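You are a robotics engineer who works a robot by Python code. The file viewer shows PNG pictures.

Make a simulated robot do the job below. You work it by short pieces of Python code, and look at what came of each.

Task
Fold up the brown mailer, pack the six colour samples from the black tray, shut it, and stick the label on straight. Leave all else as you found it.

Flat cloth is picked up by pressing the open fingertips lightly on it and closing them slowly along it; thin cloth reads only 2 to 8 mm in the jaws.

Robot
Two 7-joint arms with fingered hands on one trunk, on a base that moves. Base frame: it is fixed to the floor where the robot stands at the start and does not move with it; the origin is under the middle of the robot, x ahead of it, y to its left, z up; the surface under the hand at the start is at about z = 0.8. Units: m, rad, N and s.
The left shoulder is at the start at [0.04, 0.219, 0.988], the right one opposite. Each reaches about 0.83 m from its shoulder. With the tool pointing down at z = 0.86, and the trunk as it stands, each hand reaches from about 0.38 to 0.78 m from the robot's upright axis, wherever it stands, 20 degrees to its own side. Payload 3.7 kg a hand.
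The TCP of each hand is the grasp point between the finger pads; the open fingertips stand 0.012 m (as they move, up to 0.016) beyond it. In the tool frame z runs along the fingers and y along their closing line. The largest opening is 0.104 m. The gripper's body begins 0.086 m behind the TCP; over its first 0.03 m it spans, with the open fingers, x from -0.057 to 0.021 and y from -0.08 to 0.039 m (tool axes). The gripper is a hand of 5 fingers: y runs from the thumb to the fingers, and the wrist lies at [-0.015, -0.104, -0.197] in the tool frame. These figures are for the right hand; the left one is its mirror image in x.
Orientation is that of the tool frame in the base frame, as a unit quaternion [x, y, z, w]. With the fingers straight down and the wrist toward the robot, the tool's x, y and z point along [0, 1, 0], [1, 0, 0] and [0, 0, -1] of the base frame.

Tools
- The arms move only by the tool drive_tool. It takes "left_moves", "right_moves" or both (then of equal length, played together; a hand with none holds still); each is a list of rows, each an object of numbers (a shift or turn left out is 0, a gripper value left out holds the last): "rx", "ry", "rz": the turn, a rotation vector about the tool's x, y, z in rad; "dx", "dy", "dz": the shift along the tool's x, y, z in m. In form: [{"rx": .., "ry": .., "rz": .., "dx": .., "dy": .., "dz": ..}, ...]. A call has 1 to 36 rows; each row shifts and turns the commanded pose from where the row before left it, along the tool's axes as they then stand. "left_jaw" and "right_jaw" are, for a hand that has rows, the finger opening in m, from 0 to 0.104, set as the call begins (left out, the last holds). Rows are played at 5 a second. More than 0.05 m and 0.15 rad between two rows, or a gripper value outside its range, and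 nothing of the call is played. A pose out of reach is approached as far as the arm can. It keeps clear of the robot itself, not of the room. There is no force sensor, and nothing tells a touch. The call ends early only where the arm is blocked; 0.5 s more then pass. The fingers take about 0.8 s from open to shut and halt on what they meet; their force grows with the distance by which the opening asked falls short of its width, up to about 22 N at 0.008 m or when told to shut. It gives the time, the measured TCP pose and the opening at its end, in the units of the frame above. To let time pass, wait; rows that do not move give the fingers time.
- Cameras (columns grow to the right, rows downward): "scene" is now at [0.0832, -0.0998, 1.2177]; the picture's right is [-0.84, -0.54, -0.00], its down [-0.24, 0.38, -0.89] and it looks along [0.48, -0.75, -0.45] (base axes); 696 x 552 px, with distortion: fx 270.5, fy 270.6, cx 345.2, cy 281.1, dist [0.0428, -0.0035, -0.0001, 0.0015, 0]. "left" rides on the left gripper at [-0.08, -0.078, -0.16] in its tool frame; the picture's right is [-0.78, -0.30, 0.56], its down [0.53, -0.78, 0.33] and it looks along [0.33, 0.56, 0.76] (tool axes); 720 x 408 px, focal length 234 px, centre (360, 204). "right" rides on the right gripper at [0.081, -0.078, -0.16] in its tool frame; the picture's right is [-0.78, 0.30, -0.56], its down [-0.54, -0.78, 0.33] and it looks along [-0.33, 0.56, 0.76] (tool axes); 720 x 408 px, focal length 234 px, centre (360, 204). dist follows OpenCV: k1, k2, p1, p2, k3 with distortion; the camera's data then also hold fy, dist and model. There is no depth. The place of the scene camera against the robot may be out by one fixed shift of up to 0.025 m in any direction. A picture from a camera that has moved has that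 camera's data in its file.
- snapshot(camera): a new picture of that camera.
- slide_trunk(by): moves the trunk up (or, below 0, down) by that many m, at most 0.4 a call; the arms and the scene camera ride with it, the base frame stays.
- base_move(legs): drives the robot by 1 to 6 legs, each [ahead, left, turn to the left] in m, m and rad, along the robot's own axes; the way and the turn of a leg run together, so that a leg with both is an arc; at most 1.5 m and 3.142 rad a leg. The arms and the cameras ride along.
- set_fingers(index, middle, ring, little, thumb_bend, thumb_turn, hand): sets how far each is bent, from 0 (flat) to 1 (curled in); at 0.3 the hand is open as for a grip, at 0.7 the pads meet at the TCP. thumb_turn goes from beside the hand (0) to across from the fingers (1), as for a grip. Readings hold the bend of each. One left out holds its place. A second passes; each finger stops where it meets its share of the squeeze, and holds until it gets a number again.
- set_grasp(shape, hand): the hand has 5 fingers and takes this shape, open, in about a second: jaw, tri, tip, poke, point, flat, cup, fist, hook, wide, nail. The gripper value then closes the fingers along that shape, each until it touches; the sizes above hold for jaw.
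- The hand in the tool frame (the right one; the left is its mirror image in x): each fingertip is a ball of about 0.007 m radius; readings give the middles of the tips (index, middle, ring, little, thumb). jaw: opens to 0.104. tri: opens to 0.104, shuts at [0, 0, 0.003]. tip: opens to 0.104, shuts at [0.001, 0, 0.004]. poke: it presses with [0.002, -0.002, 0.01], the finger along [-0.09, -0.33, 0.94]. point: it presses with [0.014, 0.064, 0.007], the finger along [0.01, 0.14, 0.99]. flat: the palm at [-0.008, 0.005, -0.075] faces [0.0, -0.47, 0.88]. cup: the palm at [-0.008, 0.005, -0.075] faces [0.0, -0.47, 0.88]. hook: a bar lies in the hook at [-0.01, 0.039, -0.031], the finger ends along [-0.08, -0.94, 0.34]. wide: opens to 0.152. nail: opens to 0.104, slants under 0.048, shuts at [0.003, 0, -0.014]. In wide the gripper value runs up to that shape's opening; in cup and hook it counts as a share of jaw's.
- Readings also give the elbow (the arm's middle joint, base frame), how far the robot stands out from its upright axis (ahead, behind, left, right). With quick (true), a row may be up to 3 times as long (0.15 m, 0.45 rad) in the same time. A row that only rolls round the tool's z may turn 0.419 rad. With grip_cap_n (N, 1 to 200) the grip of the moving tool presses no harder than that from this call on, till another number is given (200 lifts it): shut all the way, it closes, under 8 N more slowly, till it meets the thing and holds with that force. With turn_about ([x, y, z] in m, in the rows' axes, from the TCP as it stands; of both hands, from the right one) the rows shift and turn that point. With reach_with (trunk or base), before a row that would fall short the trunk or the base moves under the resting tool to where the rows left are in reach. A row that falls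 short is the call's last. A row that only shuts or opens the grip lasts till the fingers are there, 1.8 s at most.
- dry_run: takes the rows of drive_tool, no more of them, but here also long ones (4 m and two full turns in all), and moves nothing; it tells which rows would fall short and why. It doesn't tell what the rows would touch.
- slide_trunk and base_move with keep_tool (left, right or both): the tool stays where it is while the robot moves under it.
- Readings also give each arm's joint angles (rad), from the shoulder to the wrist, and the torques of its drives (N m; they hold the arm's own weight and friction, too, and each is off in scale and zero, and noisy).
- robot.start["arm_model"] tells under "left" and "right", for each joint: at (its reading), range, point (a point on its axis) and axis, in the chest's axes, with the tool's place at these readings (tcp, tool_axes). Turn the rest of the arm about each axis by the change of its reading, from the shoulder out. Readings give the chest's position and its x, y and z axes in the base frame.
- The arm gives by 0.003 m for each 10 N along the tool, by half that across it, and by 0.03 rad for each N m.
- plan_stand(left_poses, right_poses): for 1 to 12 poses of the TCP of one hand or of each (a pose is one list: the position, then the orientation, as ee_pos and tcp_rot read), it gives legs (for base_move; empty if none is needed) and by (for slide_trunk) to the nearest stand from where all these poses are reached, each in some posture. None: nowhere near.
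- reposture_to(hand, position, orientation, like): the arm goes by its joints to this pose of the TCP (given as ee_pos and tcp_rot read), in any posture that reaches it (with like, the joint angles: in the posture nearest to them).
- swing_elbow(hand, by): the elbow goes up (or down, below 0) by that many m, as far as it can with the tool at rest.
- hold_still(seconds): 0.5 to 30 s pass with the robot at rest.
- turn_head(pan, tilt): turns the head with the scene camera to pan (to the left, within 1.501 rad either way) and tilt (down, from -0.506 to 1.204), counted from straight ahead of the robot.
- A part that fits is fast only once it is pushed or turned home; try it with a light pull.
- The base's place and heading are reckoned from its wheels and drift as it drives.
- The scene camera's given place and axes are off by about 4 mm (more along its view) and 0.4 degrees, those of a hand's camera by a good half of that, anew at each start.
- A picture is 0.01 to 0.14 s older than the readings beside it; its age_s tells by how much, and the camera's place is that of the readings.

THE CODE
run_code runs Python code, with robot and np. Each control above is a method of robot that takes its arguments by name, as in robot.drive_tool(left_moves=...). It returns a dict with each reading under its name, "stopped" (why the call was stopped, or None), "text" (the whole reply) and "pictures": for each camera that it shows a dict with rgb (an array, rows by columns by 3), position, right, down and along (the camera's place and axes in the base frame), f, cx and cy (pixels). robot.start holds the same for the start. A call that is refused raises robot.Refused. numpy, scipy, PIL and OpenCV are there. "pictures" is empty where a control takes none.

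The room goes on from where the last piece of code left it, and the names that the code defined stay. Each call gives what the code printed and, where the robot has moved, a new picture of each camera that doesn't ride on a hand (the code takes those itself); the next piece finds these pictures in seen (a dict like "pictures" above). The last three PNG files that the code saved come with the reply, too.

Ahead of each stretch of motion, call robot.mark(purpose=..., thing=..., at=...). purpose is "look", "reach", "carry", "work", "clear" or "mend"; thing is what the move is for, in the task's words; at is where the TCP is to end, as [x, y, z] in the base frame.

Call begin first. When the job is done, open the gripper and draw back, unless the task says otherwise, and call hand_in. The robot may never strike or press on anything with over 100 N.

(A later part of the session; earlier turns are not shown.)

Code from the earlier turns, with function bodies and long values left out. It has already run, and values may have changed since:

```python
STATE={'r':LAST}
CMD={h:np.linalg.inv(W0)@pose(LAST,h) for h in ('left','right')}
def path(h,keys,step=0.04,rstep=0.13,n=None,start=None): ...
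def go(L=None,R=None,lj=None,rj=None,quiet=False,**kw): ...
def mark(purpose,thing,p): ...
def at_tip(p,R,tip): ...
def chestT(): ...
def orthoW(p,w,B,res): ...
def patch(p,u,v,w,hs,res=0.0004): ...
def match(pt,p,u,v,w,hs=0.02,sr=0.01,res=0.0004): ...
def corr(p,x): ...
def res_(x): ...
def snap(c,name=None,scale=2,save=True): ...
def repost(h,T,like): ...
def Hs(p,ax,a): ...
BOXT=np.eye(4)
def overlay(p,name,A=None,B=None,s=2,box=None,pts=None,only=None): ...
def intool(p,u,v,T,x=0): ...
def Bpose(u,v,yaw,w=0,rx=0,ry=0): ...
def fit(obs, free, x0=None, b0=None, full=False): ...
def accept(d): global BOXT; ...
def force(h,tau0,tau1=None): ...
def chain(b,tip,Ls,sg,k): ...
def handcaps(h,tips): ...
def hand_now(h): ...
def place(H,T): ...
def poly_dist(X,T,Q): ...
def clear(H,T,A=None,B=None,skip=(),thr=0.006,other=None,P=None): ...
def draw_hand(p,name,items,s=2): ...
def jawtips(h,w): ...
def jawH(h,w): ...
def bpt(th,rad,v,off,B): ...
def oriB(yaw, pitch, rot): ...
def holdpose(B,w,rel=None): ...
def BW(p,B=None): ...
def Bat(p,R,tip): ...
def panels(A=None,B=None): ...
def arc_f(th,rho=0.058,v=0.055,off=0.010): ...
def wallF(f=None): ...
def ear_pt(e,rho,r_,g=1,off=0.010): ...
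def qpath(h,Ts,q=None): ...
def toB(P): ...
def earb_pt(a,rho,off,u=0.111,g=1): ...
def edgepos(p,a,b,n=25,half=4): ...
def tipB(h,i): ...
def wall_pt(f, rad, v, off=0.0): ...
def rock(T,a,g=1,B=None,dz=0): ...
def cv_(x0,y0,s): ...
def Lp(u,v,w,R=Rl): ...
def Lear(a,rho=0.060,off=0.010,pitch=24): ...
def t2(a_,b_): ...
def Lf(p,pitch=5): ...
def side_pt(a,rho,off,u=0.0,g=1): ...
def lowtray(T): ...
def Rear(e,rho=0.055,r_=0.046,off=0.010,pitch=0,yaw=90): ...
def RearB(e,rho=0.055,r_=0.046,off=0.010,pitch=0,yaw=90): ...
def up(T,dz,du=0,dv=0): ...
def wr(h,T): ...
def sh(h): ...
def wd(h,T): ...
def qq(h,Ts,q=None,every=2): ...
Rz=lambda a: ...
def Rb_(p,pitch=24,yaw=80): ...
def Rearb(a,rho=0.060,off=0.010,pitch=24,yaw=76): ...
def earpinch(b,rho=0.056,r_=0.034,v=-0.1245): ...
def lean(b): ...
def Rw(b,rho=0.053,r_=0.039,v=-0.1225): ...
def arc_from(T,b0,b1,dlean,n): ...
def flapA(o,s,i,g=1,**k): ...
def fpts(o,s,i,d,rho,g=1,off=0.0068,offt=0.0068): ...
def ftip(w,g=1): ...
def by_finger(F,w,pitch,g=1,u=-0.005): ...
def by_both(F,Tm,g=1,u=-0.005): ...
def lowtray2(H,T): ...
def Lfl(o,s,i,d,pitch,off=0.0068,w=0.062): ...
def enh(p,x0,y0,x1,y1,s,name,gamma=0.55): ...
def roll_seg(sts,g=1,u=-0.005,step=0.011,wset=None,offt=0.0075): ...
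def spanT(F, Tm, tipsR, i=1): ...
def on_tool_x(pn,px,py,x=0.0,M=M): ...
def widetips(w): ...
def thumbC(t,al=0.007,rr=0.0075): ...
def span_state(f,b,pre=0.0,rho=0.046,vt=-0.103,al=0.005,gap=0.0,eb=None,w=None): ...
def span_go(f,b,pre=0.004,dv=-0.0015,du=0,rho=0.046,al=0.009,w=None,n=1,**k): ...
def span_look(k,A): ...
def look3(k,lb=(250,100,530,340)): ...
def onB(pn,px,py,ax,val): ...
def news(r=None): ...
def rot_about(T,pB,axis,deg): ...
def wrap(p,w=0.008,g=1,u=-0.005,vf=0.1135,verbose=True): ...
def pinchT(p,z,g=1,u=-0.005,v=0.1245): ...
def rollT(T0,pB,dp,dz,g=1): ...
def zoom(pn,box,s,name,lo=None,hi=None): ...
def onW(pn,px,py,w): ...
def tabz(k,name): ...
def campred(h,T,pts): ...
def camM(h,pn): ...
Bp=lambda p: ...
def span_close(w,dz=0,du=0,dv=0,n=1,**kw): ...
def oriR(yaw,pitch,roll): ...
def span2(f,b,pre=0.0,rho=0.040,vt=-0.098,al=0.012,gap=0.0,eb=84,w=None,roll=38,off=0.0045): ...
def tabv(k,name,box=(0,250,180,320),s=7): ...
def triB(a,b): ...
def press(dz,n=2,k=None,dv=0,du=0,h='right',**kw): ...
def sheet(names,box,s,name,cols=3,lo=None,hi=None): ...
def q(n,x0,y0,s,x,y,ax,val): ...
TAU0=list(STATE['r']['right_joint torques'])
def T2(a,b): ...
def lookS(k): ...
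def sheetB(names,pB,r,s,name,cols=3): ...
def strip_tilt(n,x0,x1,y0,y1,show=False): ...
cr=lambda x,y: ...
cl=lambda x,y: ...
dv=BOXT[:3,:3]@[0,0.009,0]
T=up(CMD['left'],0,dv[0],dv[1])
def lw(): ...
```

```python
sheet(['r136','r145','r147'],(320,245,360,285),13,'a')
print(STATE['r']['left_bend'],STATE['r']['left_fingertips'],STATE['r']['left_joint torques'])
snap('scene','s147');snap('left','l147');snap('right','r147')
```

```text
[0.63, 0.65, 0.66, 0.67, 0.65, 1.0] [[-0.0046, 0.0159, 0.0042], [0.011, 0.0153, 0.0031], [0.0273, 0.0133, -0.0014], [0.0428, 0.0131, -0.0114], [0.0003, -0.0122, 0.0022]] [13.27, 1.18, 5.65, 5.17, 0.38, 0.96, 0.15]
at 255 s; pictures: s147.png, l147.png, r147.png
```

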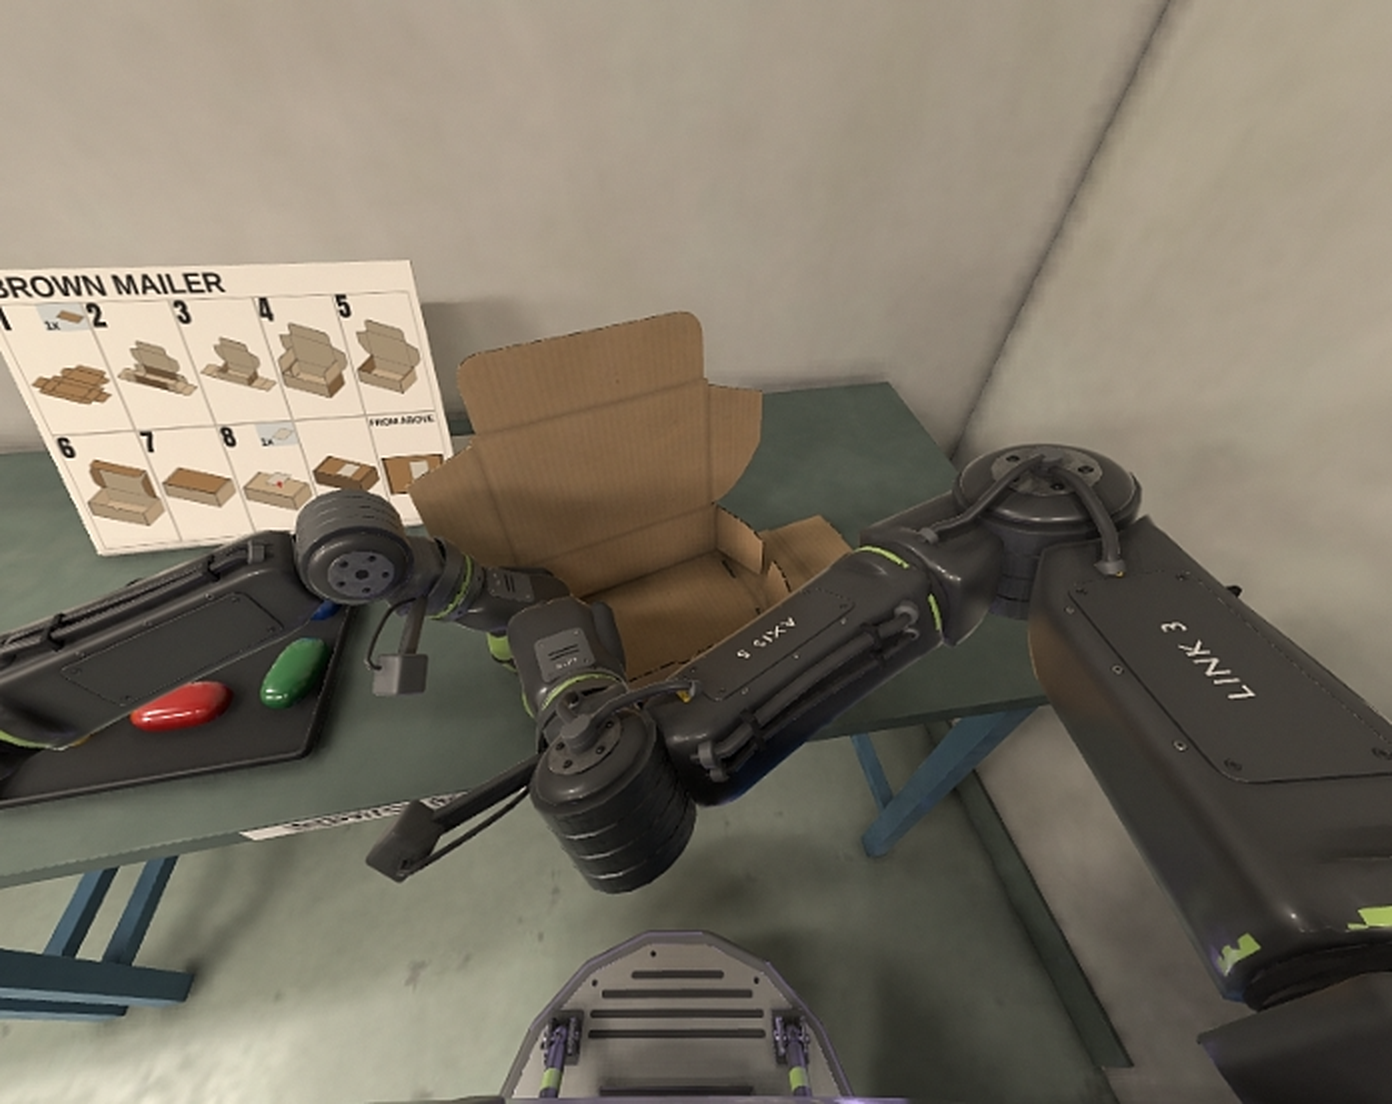

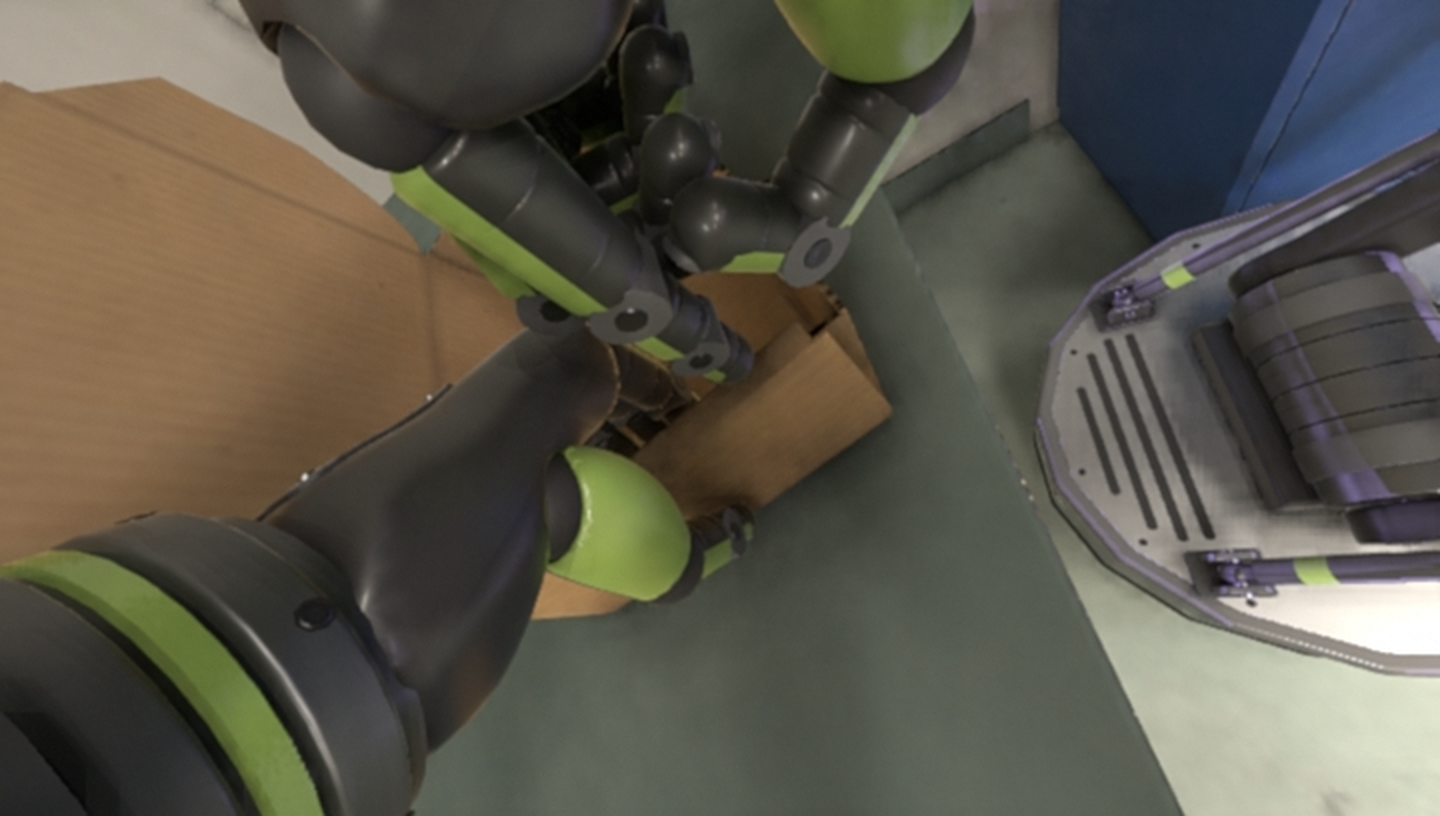

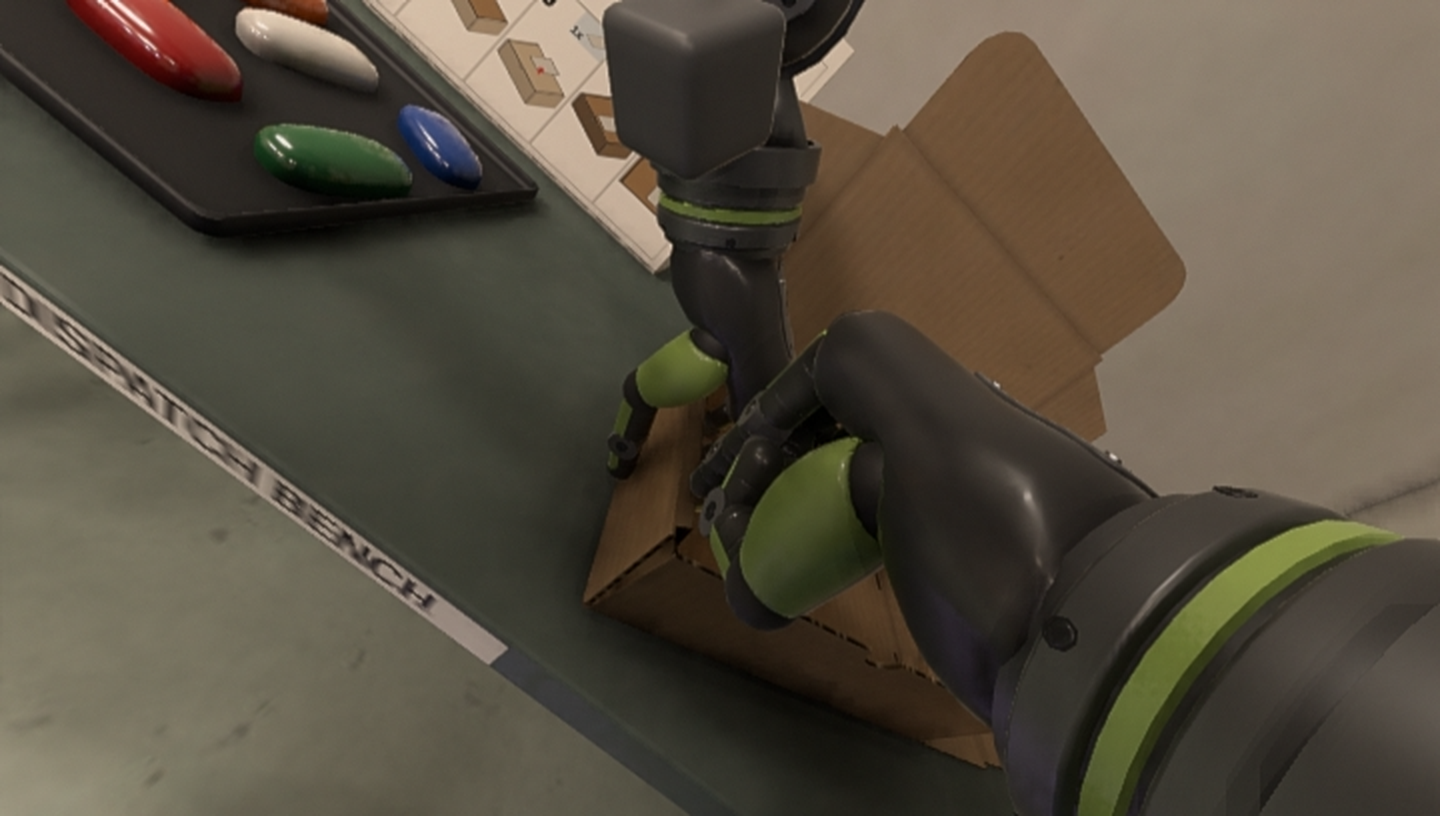

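```python
sheet(['r135','r136','r145','r147'],(325,250,360,285),11,'a',cols=4)
```

```text
at 255 s; pictures: a.png
```

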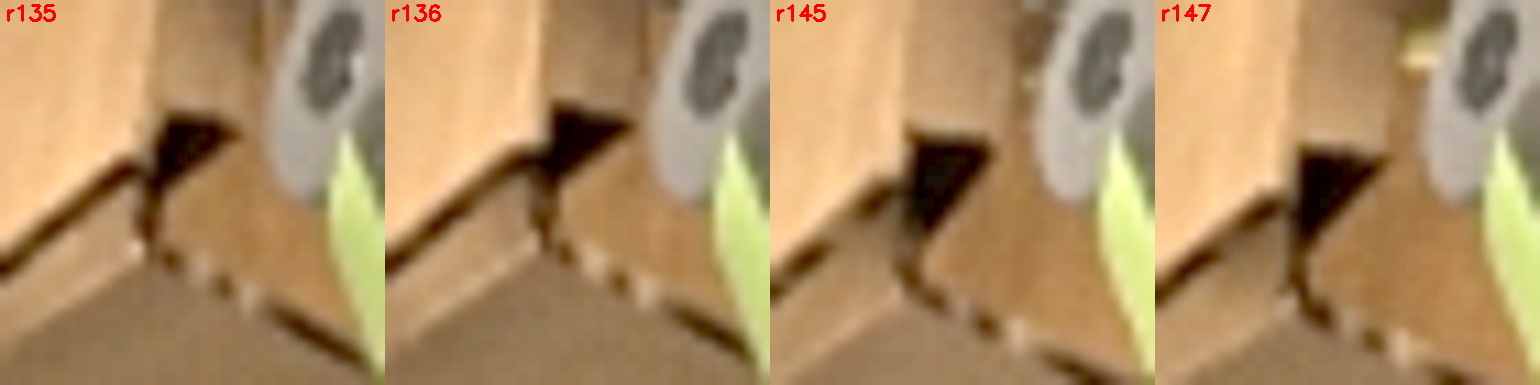

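```python
press(-0.005,n=2)
go(L=[CMD['left']]*4,lj=0.0,grip_cap_n=200,quiet=True);news();lw()
print('F',np.round(force('right',TAU0),1),np.round(tipB('right',0)*1e3,1))
lookS(148)
```

```text
err [-0.   0.  10.6] tip [-60.6 121.3  85.7] tool [2.8 2.  2.3] F [  1.6   1.8 -15.3]
left w 0.0159 [array([-15.9, 108. ,  15.8]), array([ -0.3, 107.5,  16.9]), array([ 16. , 108.3,  21.5]), array([ -9.3, 135.6,  19.1])]
F [  1.1   1.3 -14.9] [-60.5 121.3  85.4]
left w 0.0159 [array([-15.9, 108. ,  15.8]), array([ -0.3, 107.5,  16.9]), array([ -9.3, 135.6,  19.1])]
at 256 s; pictures: scene, c.png
```

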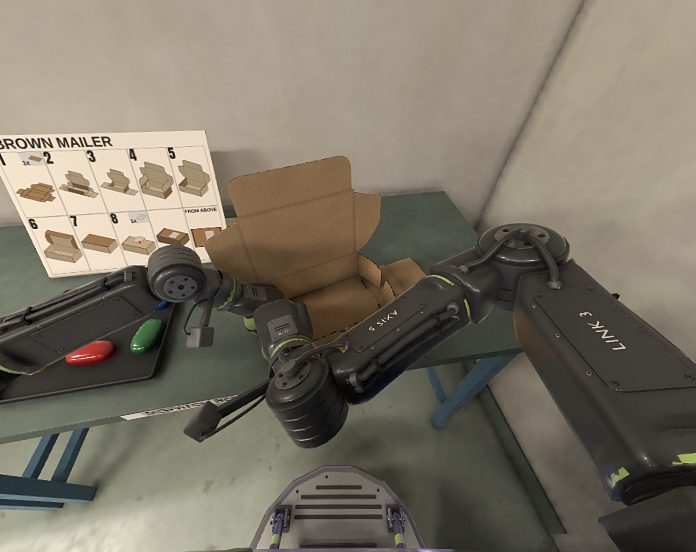

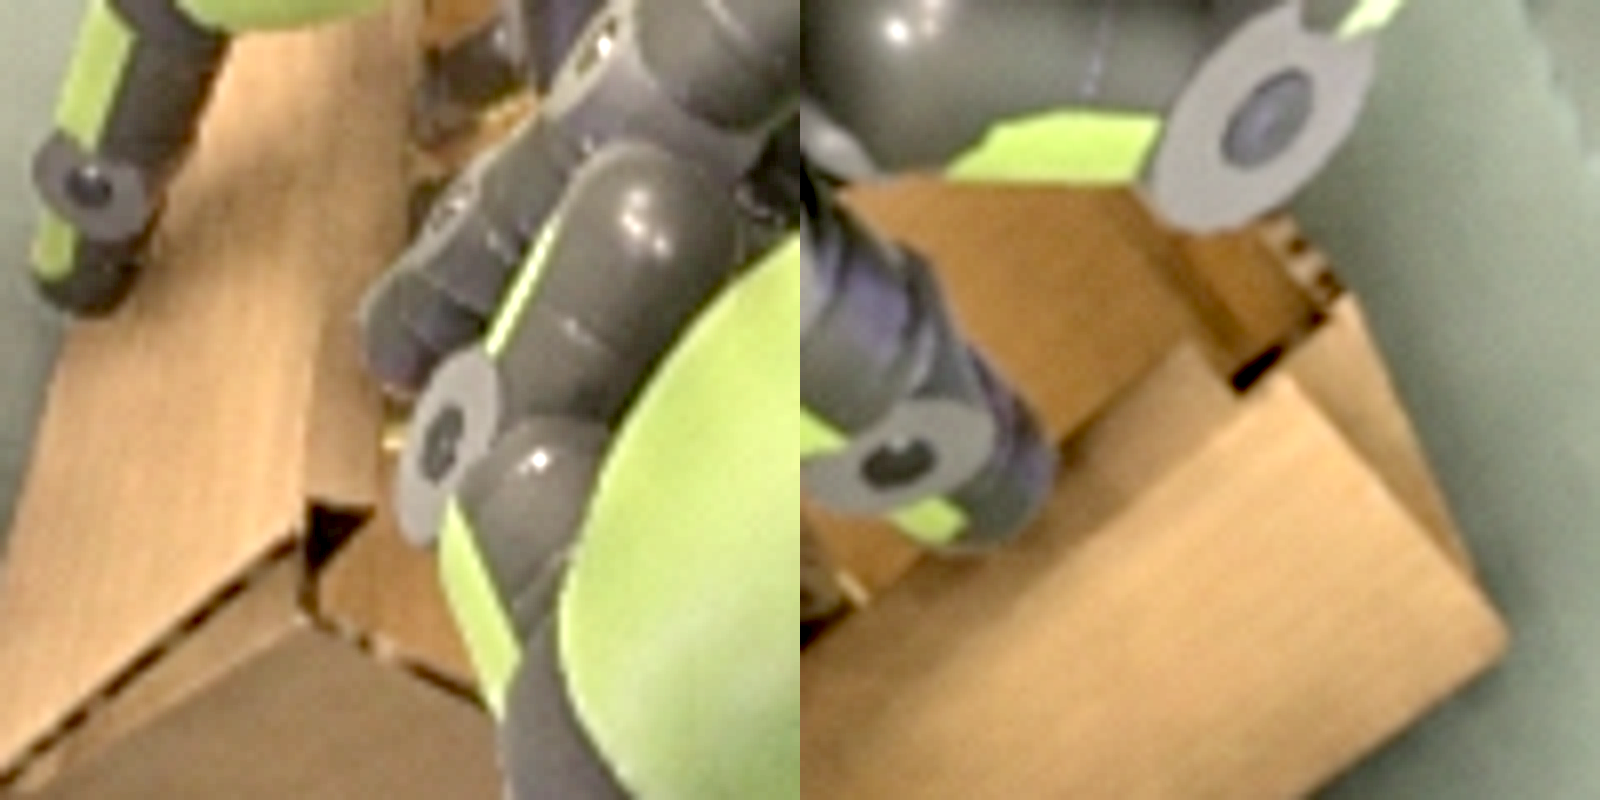

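```python
go(L=[CMD['left']]*3,lj=0.028,quiet=True);news();lw()
print('F',np.round(force('right',TAU0),1),np.round(tipB('right',0)*1e3,1))
lookS(149)
sheet(['r143','r148','r149'],(325,250,360,285),13,'d',cols=3)
```

```text
left w 0.0289 [array([-17.2,  99.2,  16.9]), array([ -0.9, 100.8,  18.2]), array([ 15.3, 101.8,  22.3]), array([ -9.4, 139.8,  20.4])]
F [ -0.3  -0.4 -15.4] [-61.4 120.5  83.7]
left w 0.0289 [array([-17.2,  99.2,  16.9]), array([ -0.9, 100.8,  18.2]), array([ -9.4, 139.8,  20.4])]
at 258 s; pictures: scene, c.png, d.png
```

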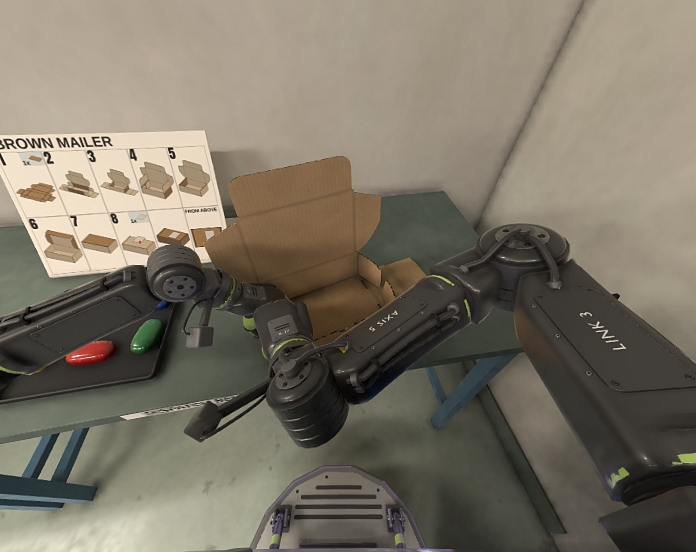

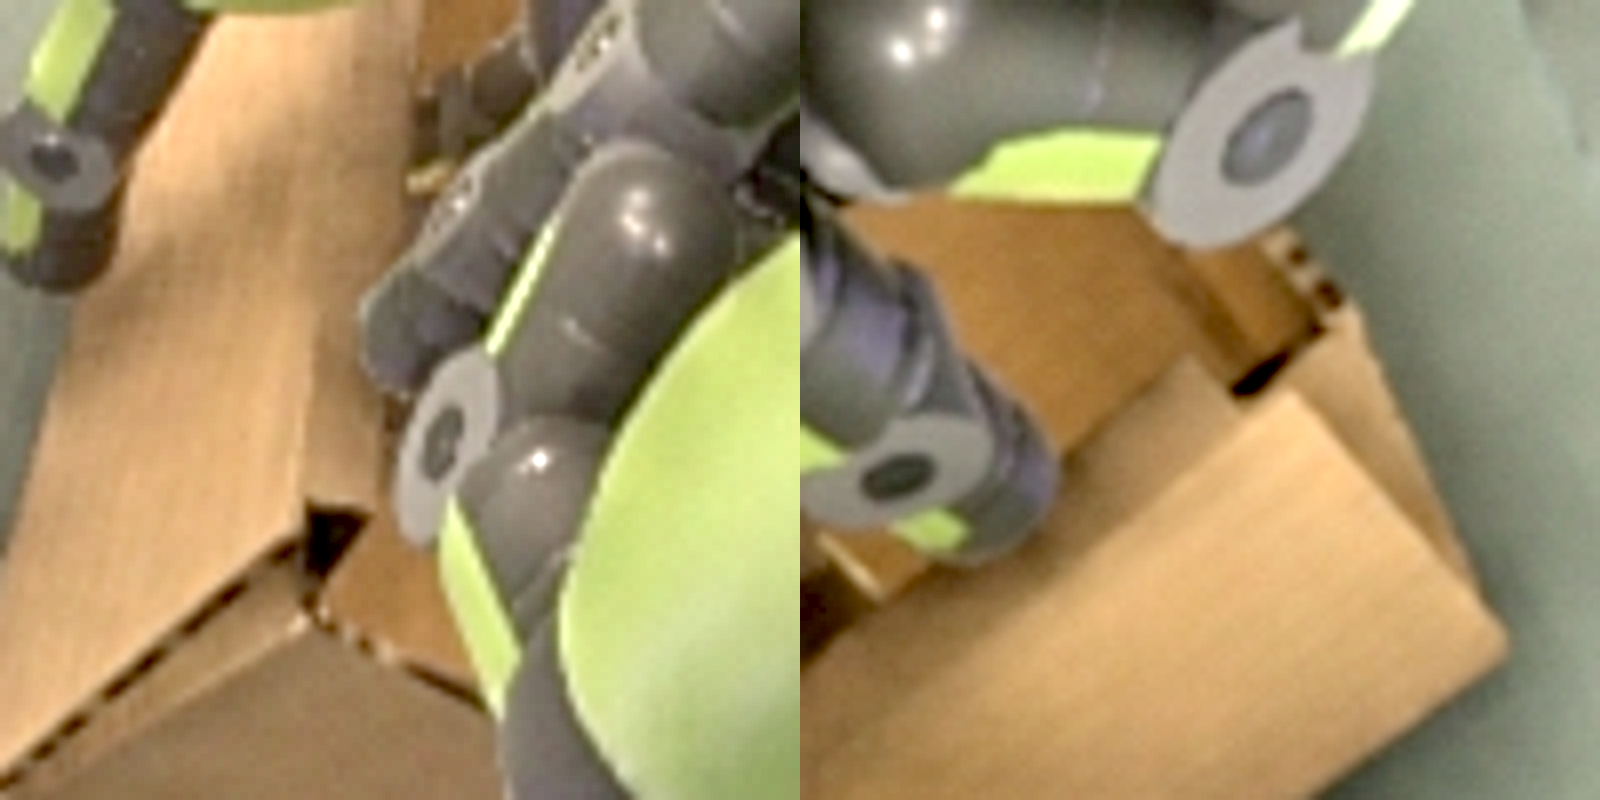

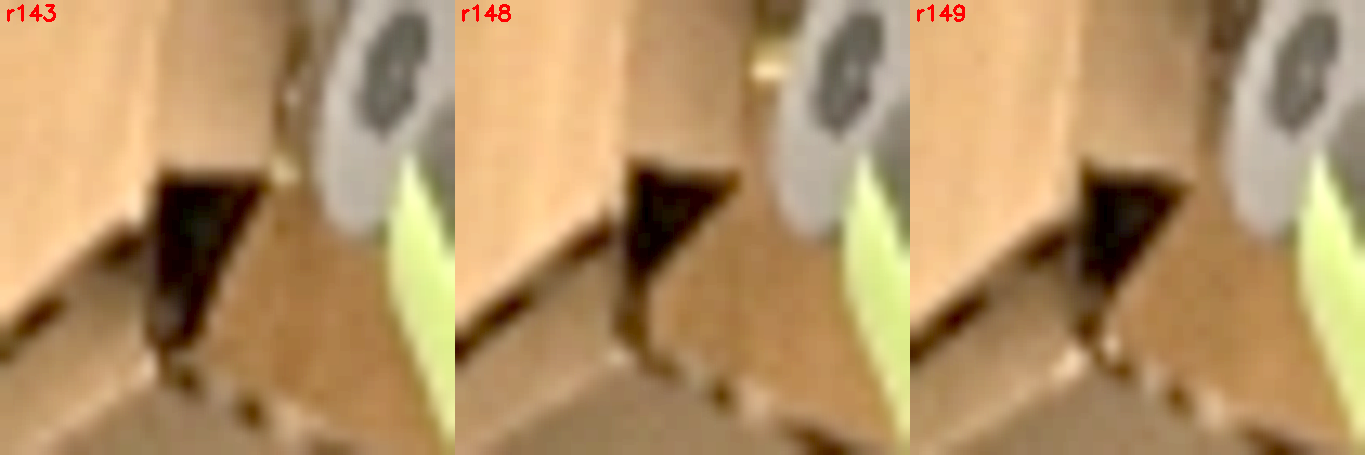

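```python
go(L=[CMD['left']]*4,lj=0.0,quiet=True);news();lw()
print('F',np.round(force('right',TAU0),1),np.round(tipB('right',0)*1e3,1))
lookS(150)
sheet(['r136','r149','r150'],(325,250,360,285),13,'d',cols=3)
```

```text
left w 0.016 [array([-19.1, 109.3,  16.8]), array([ -2.3, 108.2,  16.5]), array([ 13.5, 107.6,  18.9]), array([-12.1, 128.5,  19.5])]
F [ -2.3   2.5 -13.9] [-62.4 118.4  82.7]
left w 0.016 [array([-19.1, 109.3,  16.8]), array([ -2.3, 108.2,  16.5]), array([-12.1, 128.5,  19.5])]
at 260 s; pictures: scene, c.png, d.png
```

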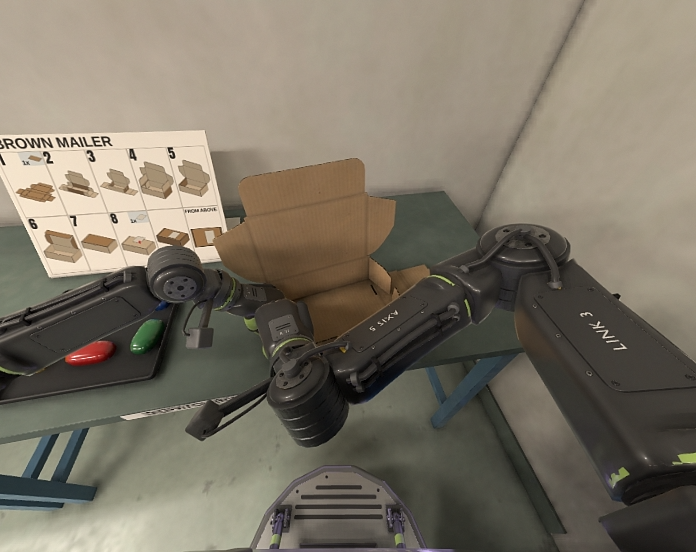

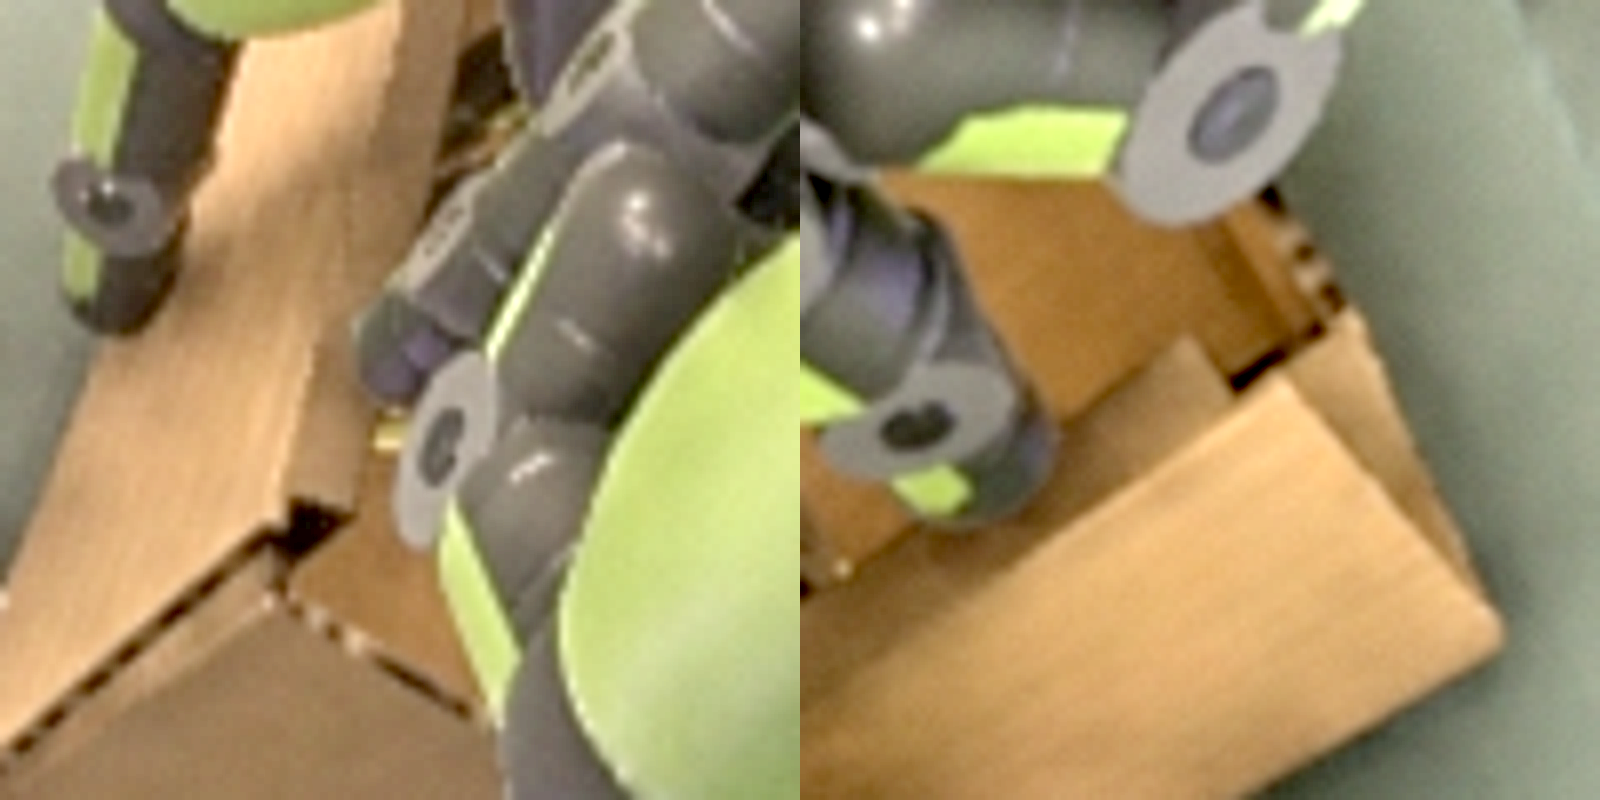

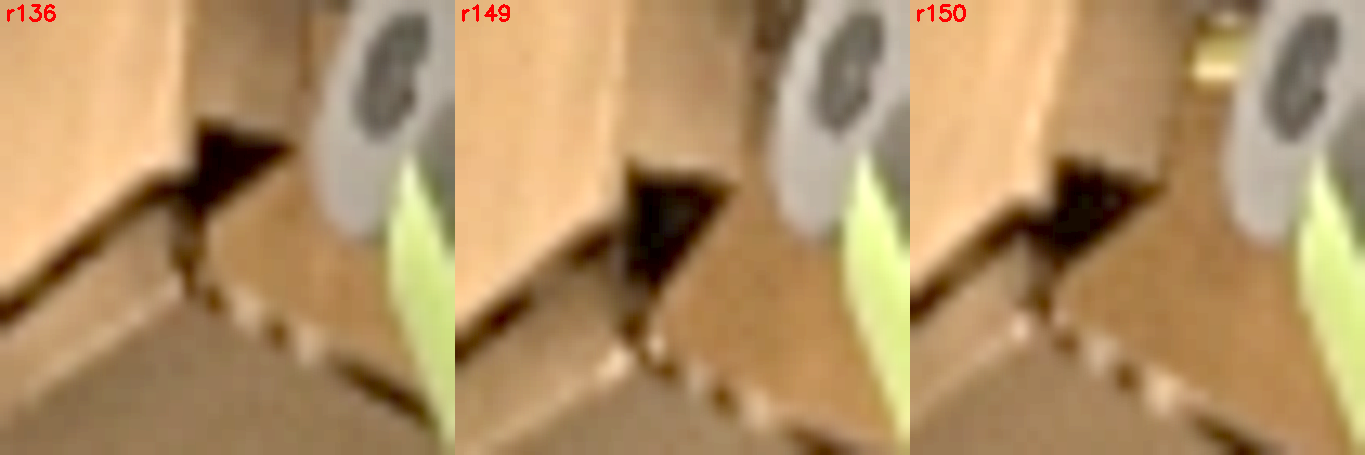

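```python
press(-0.012,n=4);lw()
lookS(151)
sheet(['r149','r150','r151'],(325,250,360,285),13,'d',cols=3)
```

```text
err [-0.2  1.6 20.9] tip [-61.7 123.1  81.9] tool [ 3.  -0.2  3.8] F [  0.7   3.4 -36.3]
left w 0.0118 [array([-19.4, 110.1,  18. ]), array([ -2.5, 108.4,  18. ]), array([ 12.9, 107.7,  22.1]), array([-12.3, 129.1,  21.7])]
left w 0.0118 [array([-19.4, 110.1,  18. ]), array([ -2.5, 108.4,  18. ]), array([-12.3, 129.1,  21.7])]
at 261 s; pictures: scene, c.png, d.png
```

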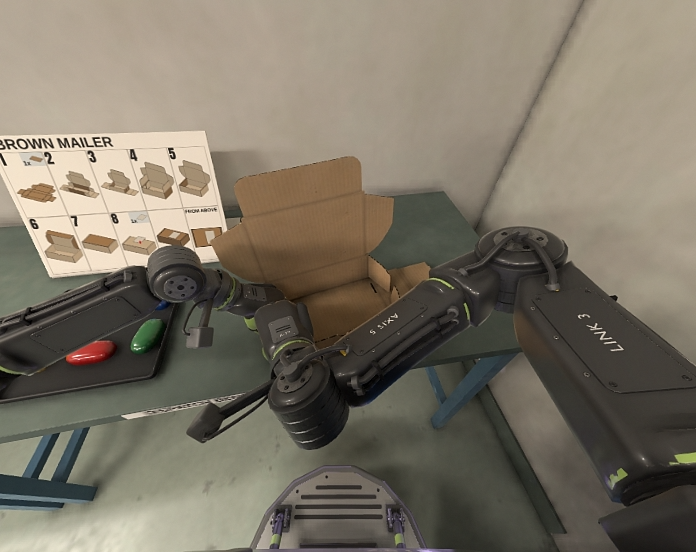

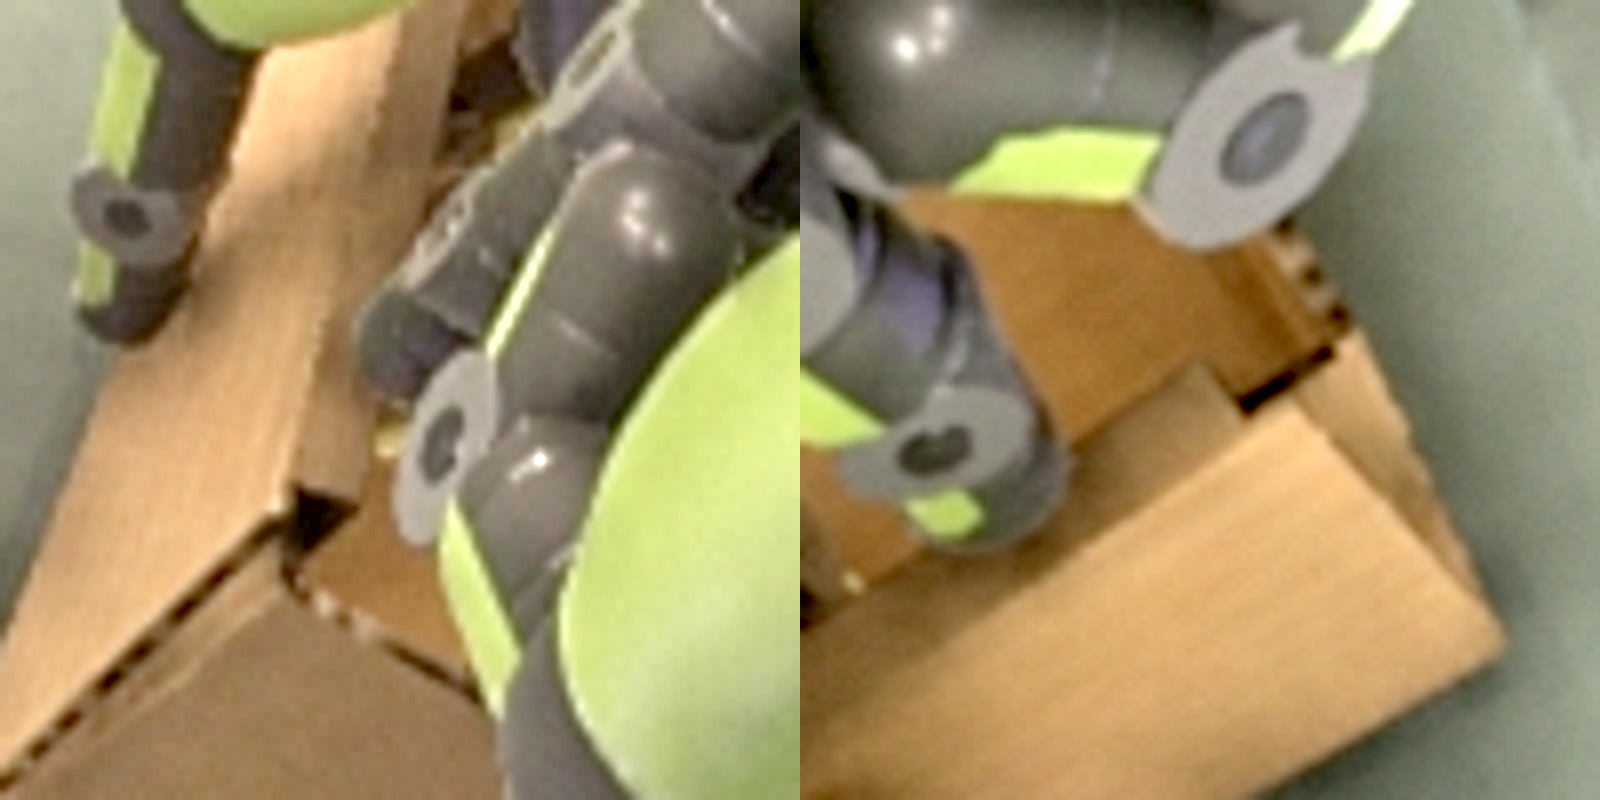

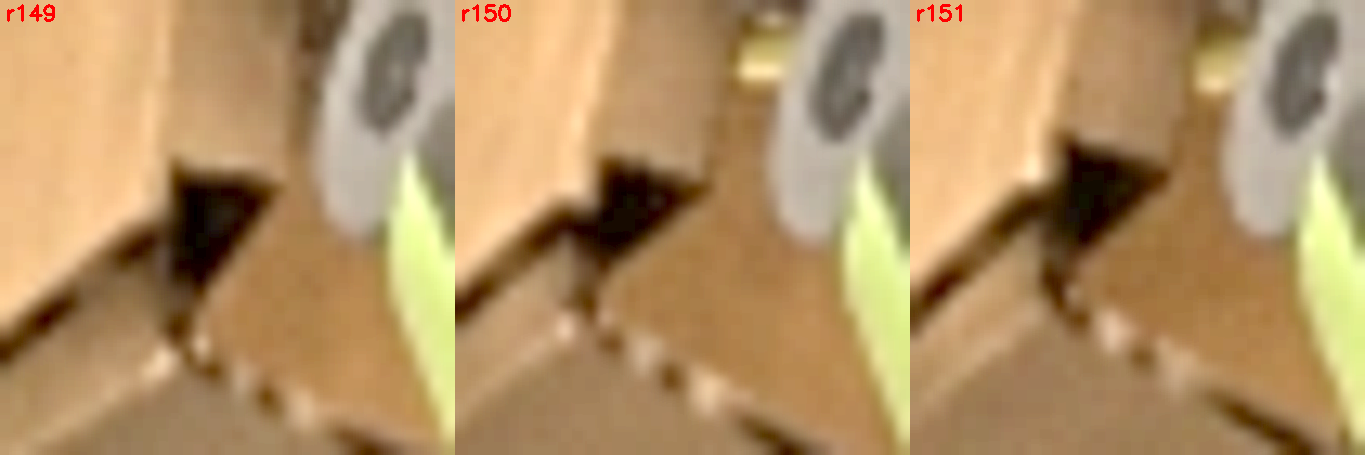

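```python
go(L=[CMD['left']]*3,lj=0.026,quiet=True);news();lw()
print('F',np.round(force('right',TAU0),1),np.round(tipB('right',0)*1e3,1))
lookS(152)
sheet(['r149','r151','r152'],(325,250,360,285),13,'d',cols=3)
```

```text
left w 0.0264 [array([-19.3, 101.9,  15.9]), array([ -3. , 101.9,  16. ]), array([ 13.6, 100. ,  20. ]), array([ -9.8, 142.6,  18.3])]
F [  3.4   2.5 -32.7] [-63.  122.6  81.2]
left w 0.0264 [array([-19.3, 101.9,  15.9]), array([ -3. , 101.9,  16. ]), array([ -9.8, 142.6,  18.3])]
at 263 s; pictures: scene, c.png, d.png
```

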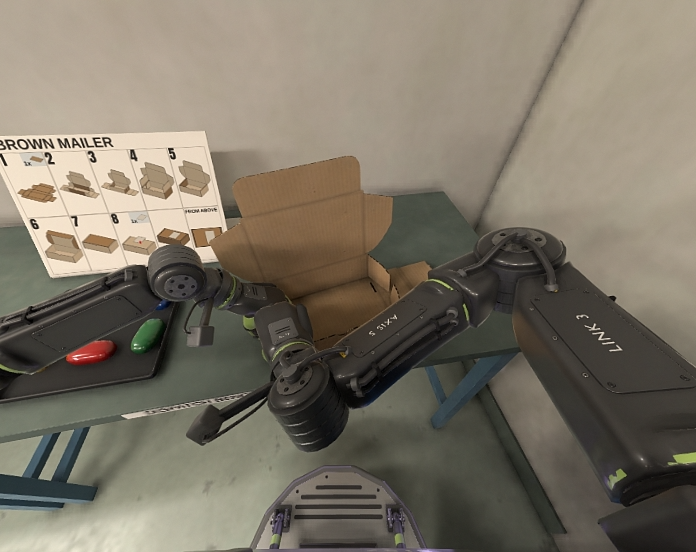

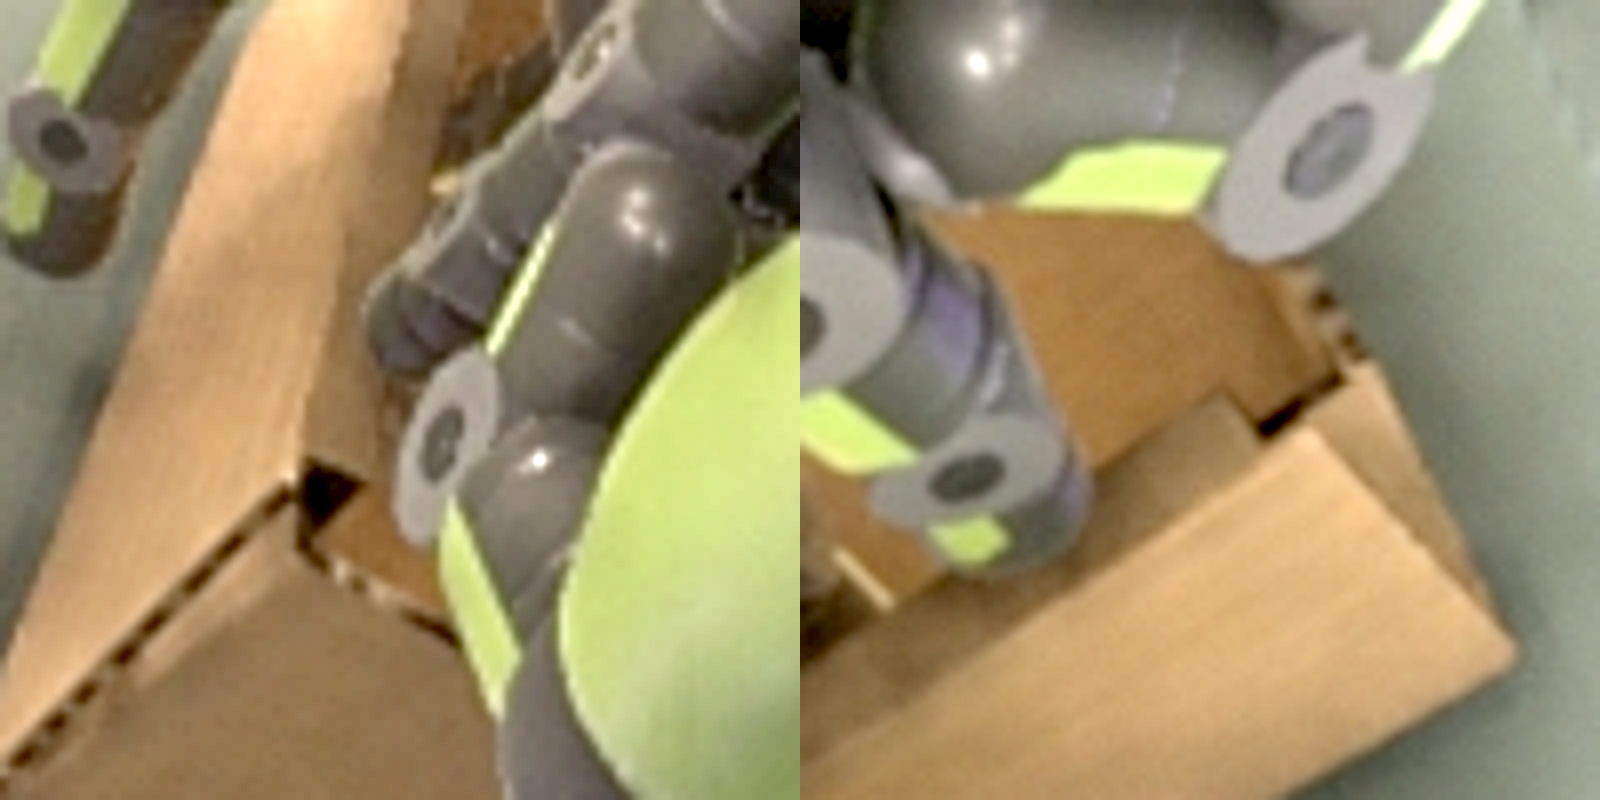

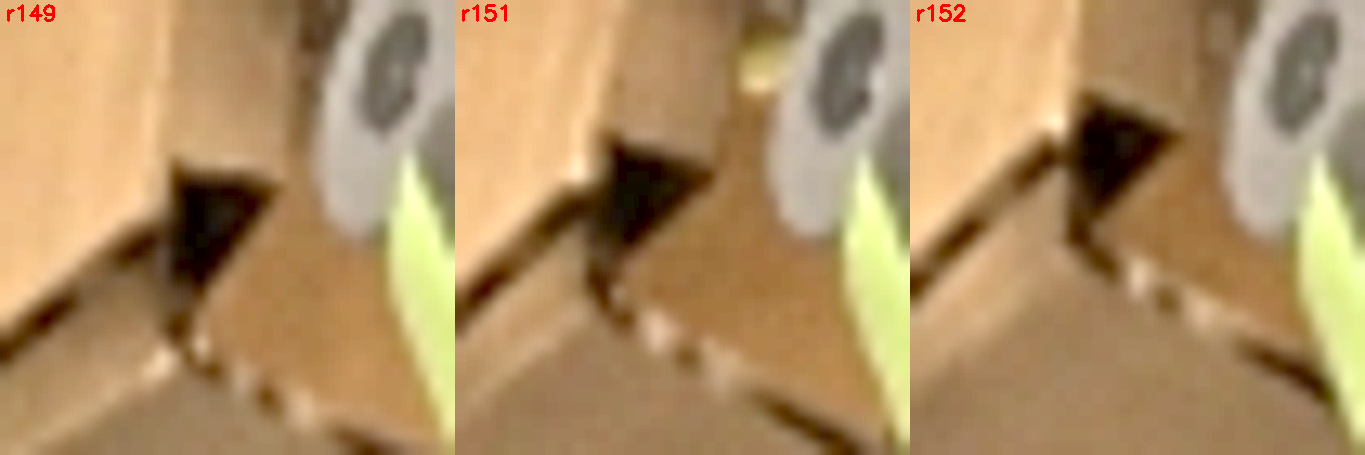

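```python
go(L=[CMD['left']]*3,lj=0.0,quiet=True,grip_cap_n=10);news();lw()
snap('right','r153',save=False)
go(L=[CMD['left']]*3,lj=0.034,quiet=True);news();lw()
print('F',np.round(force('right',TAU0),1),np.round(tipB('right',0)*1e3,1))
lookS(154)
sheet(['r152','r153','r154'],(325,245,360,280),13,'d',cols=3)
```

```text
left w 0.0098 [array([-18.5, 109. ,  17.4]), array([ -1.5, 108.3,  16.6]), array([ 15.6, 107.2,  20.3]), array([-11. , 129.2,  18.8])]
left w 0.0344 [array([-18.5,  98.8,  16. ]), array([-2. , 97. , 16.5]), array([14.3, 95.8, 19.5]), array([-10.1, 147. ,  18.7])]
F [  5.1   3.1 -33.2] [-60.9 122.2  81.1]
left w 0.0344 [array([-18.5,  98.8,  16. ]), array([-2. , 97. , 16.5]), array([-10.1, 147. ,  18.7])]
at 267 s; pictures: scene, c.png, d.png
```

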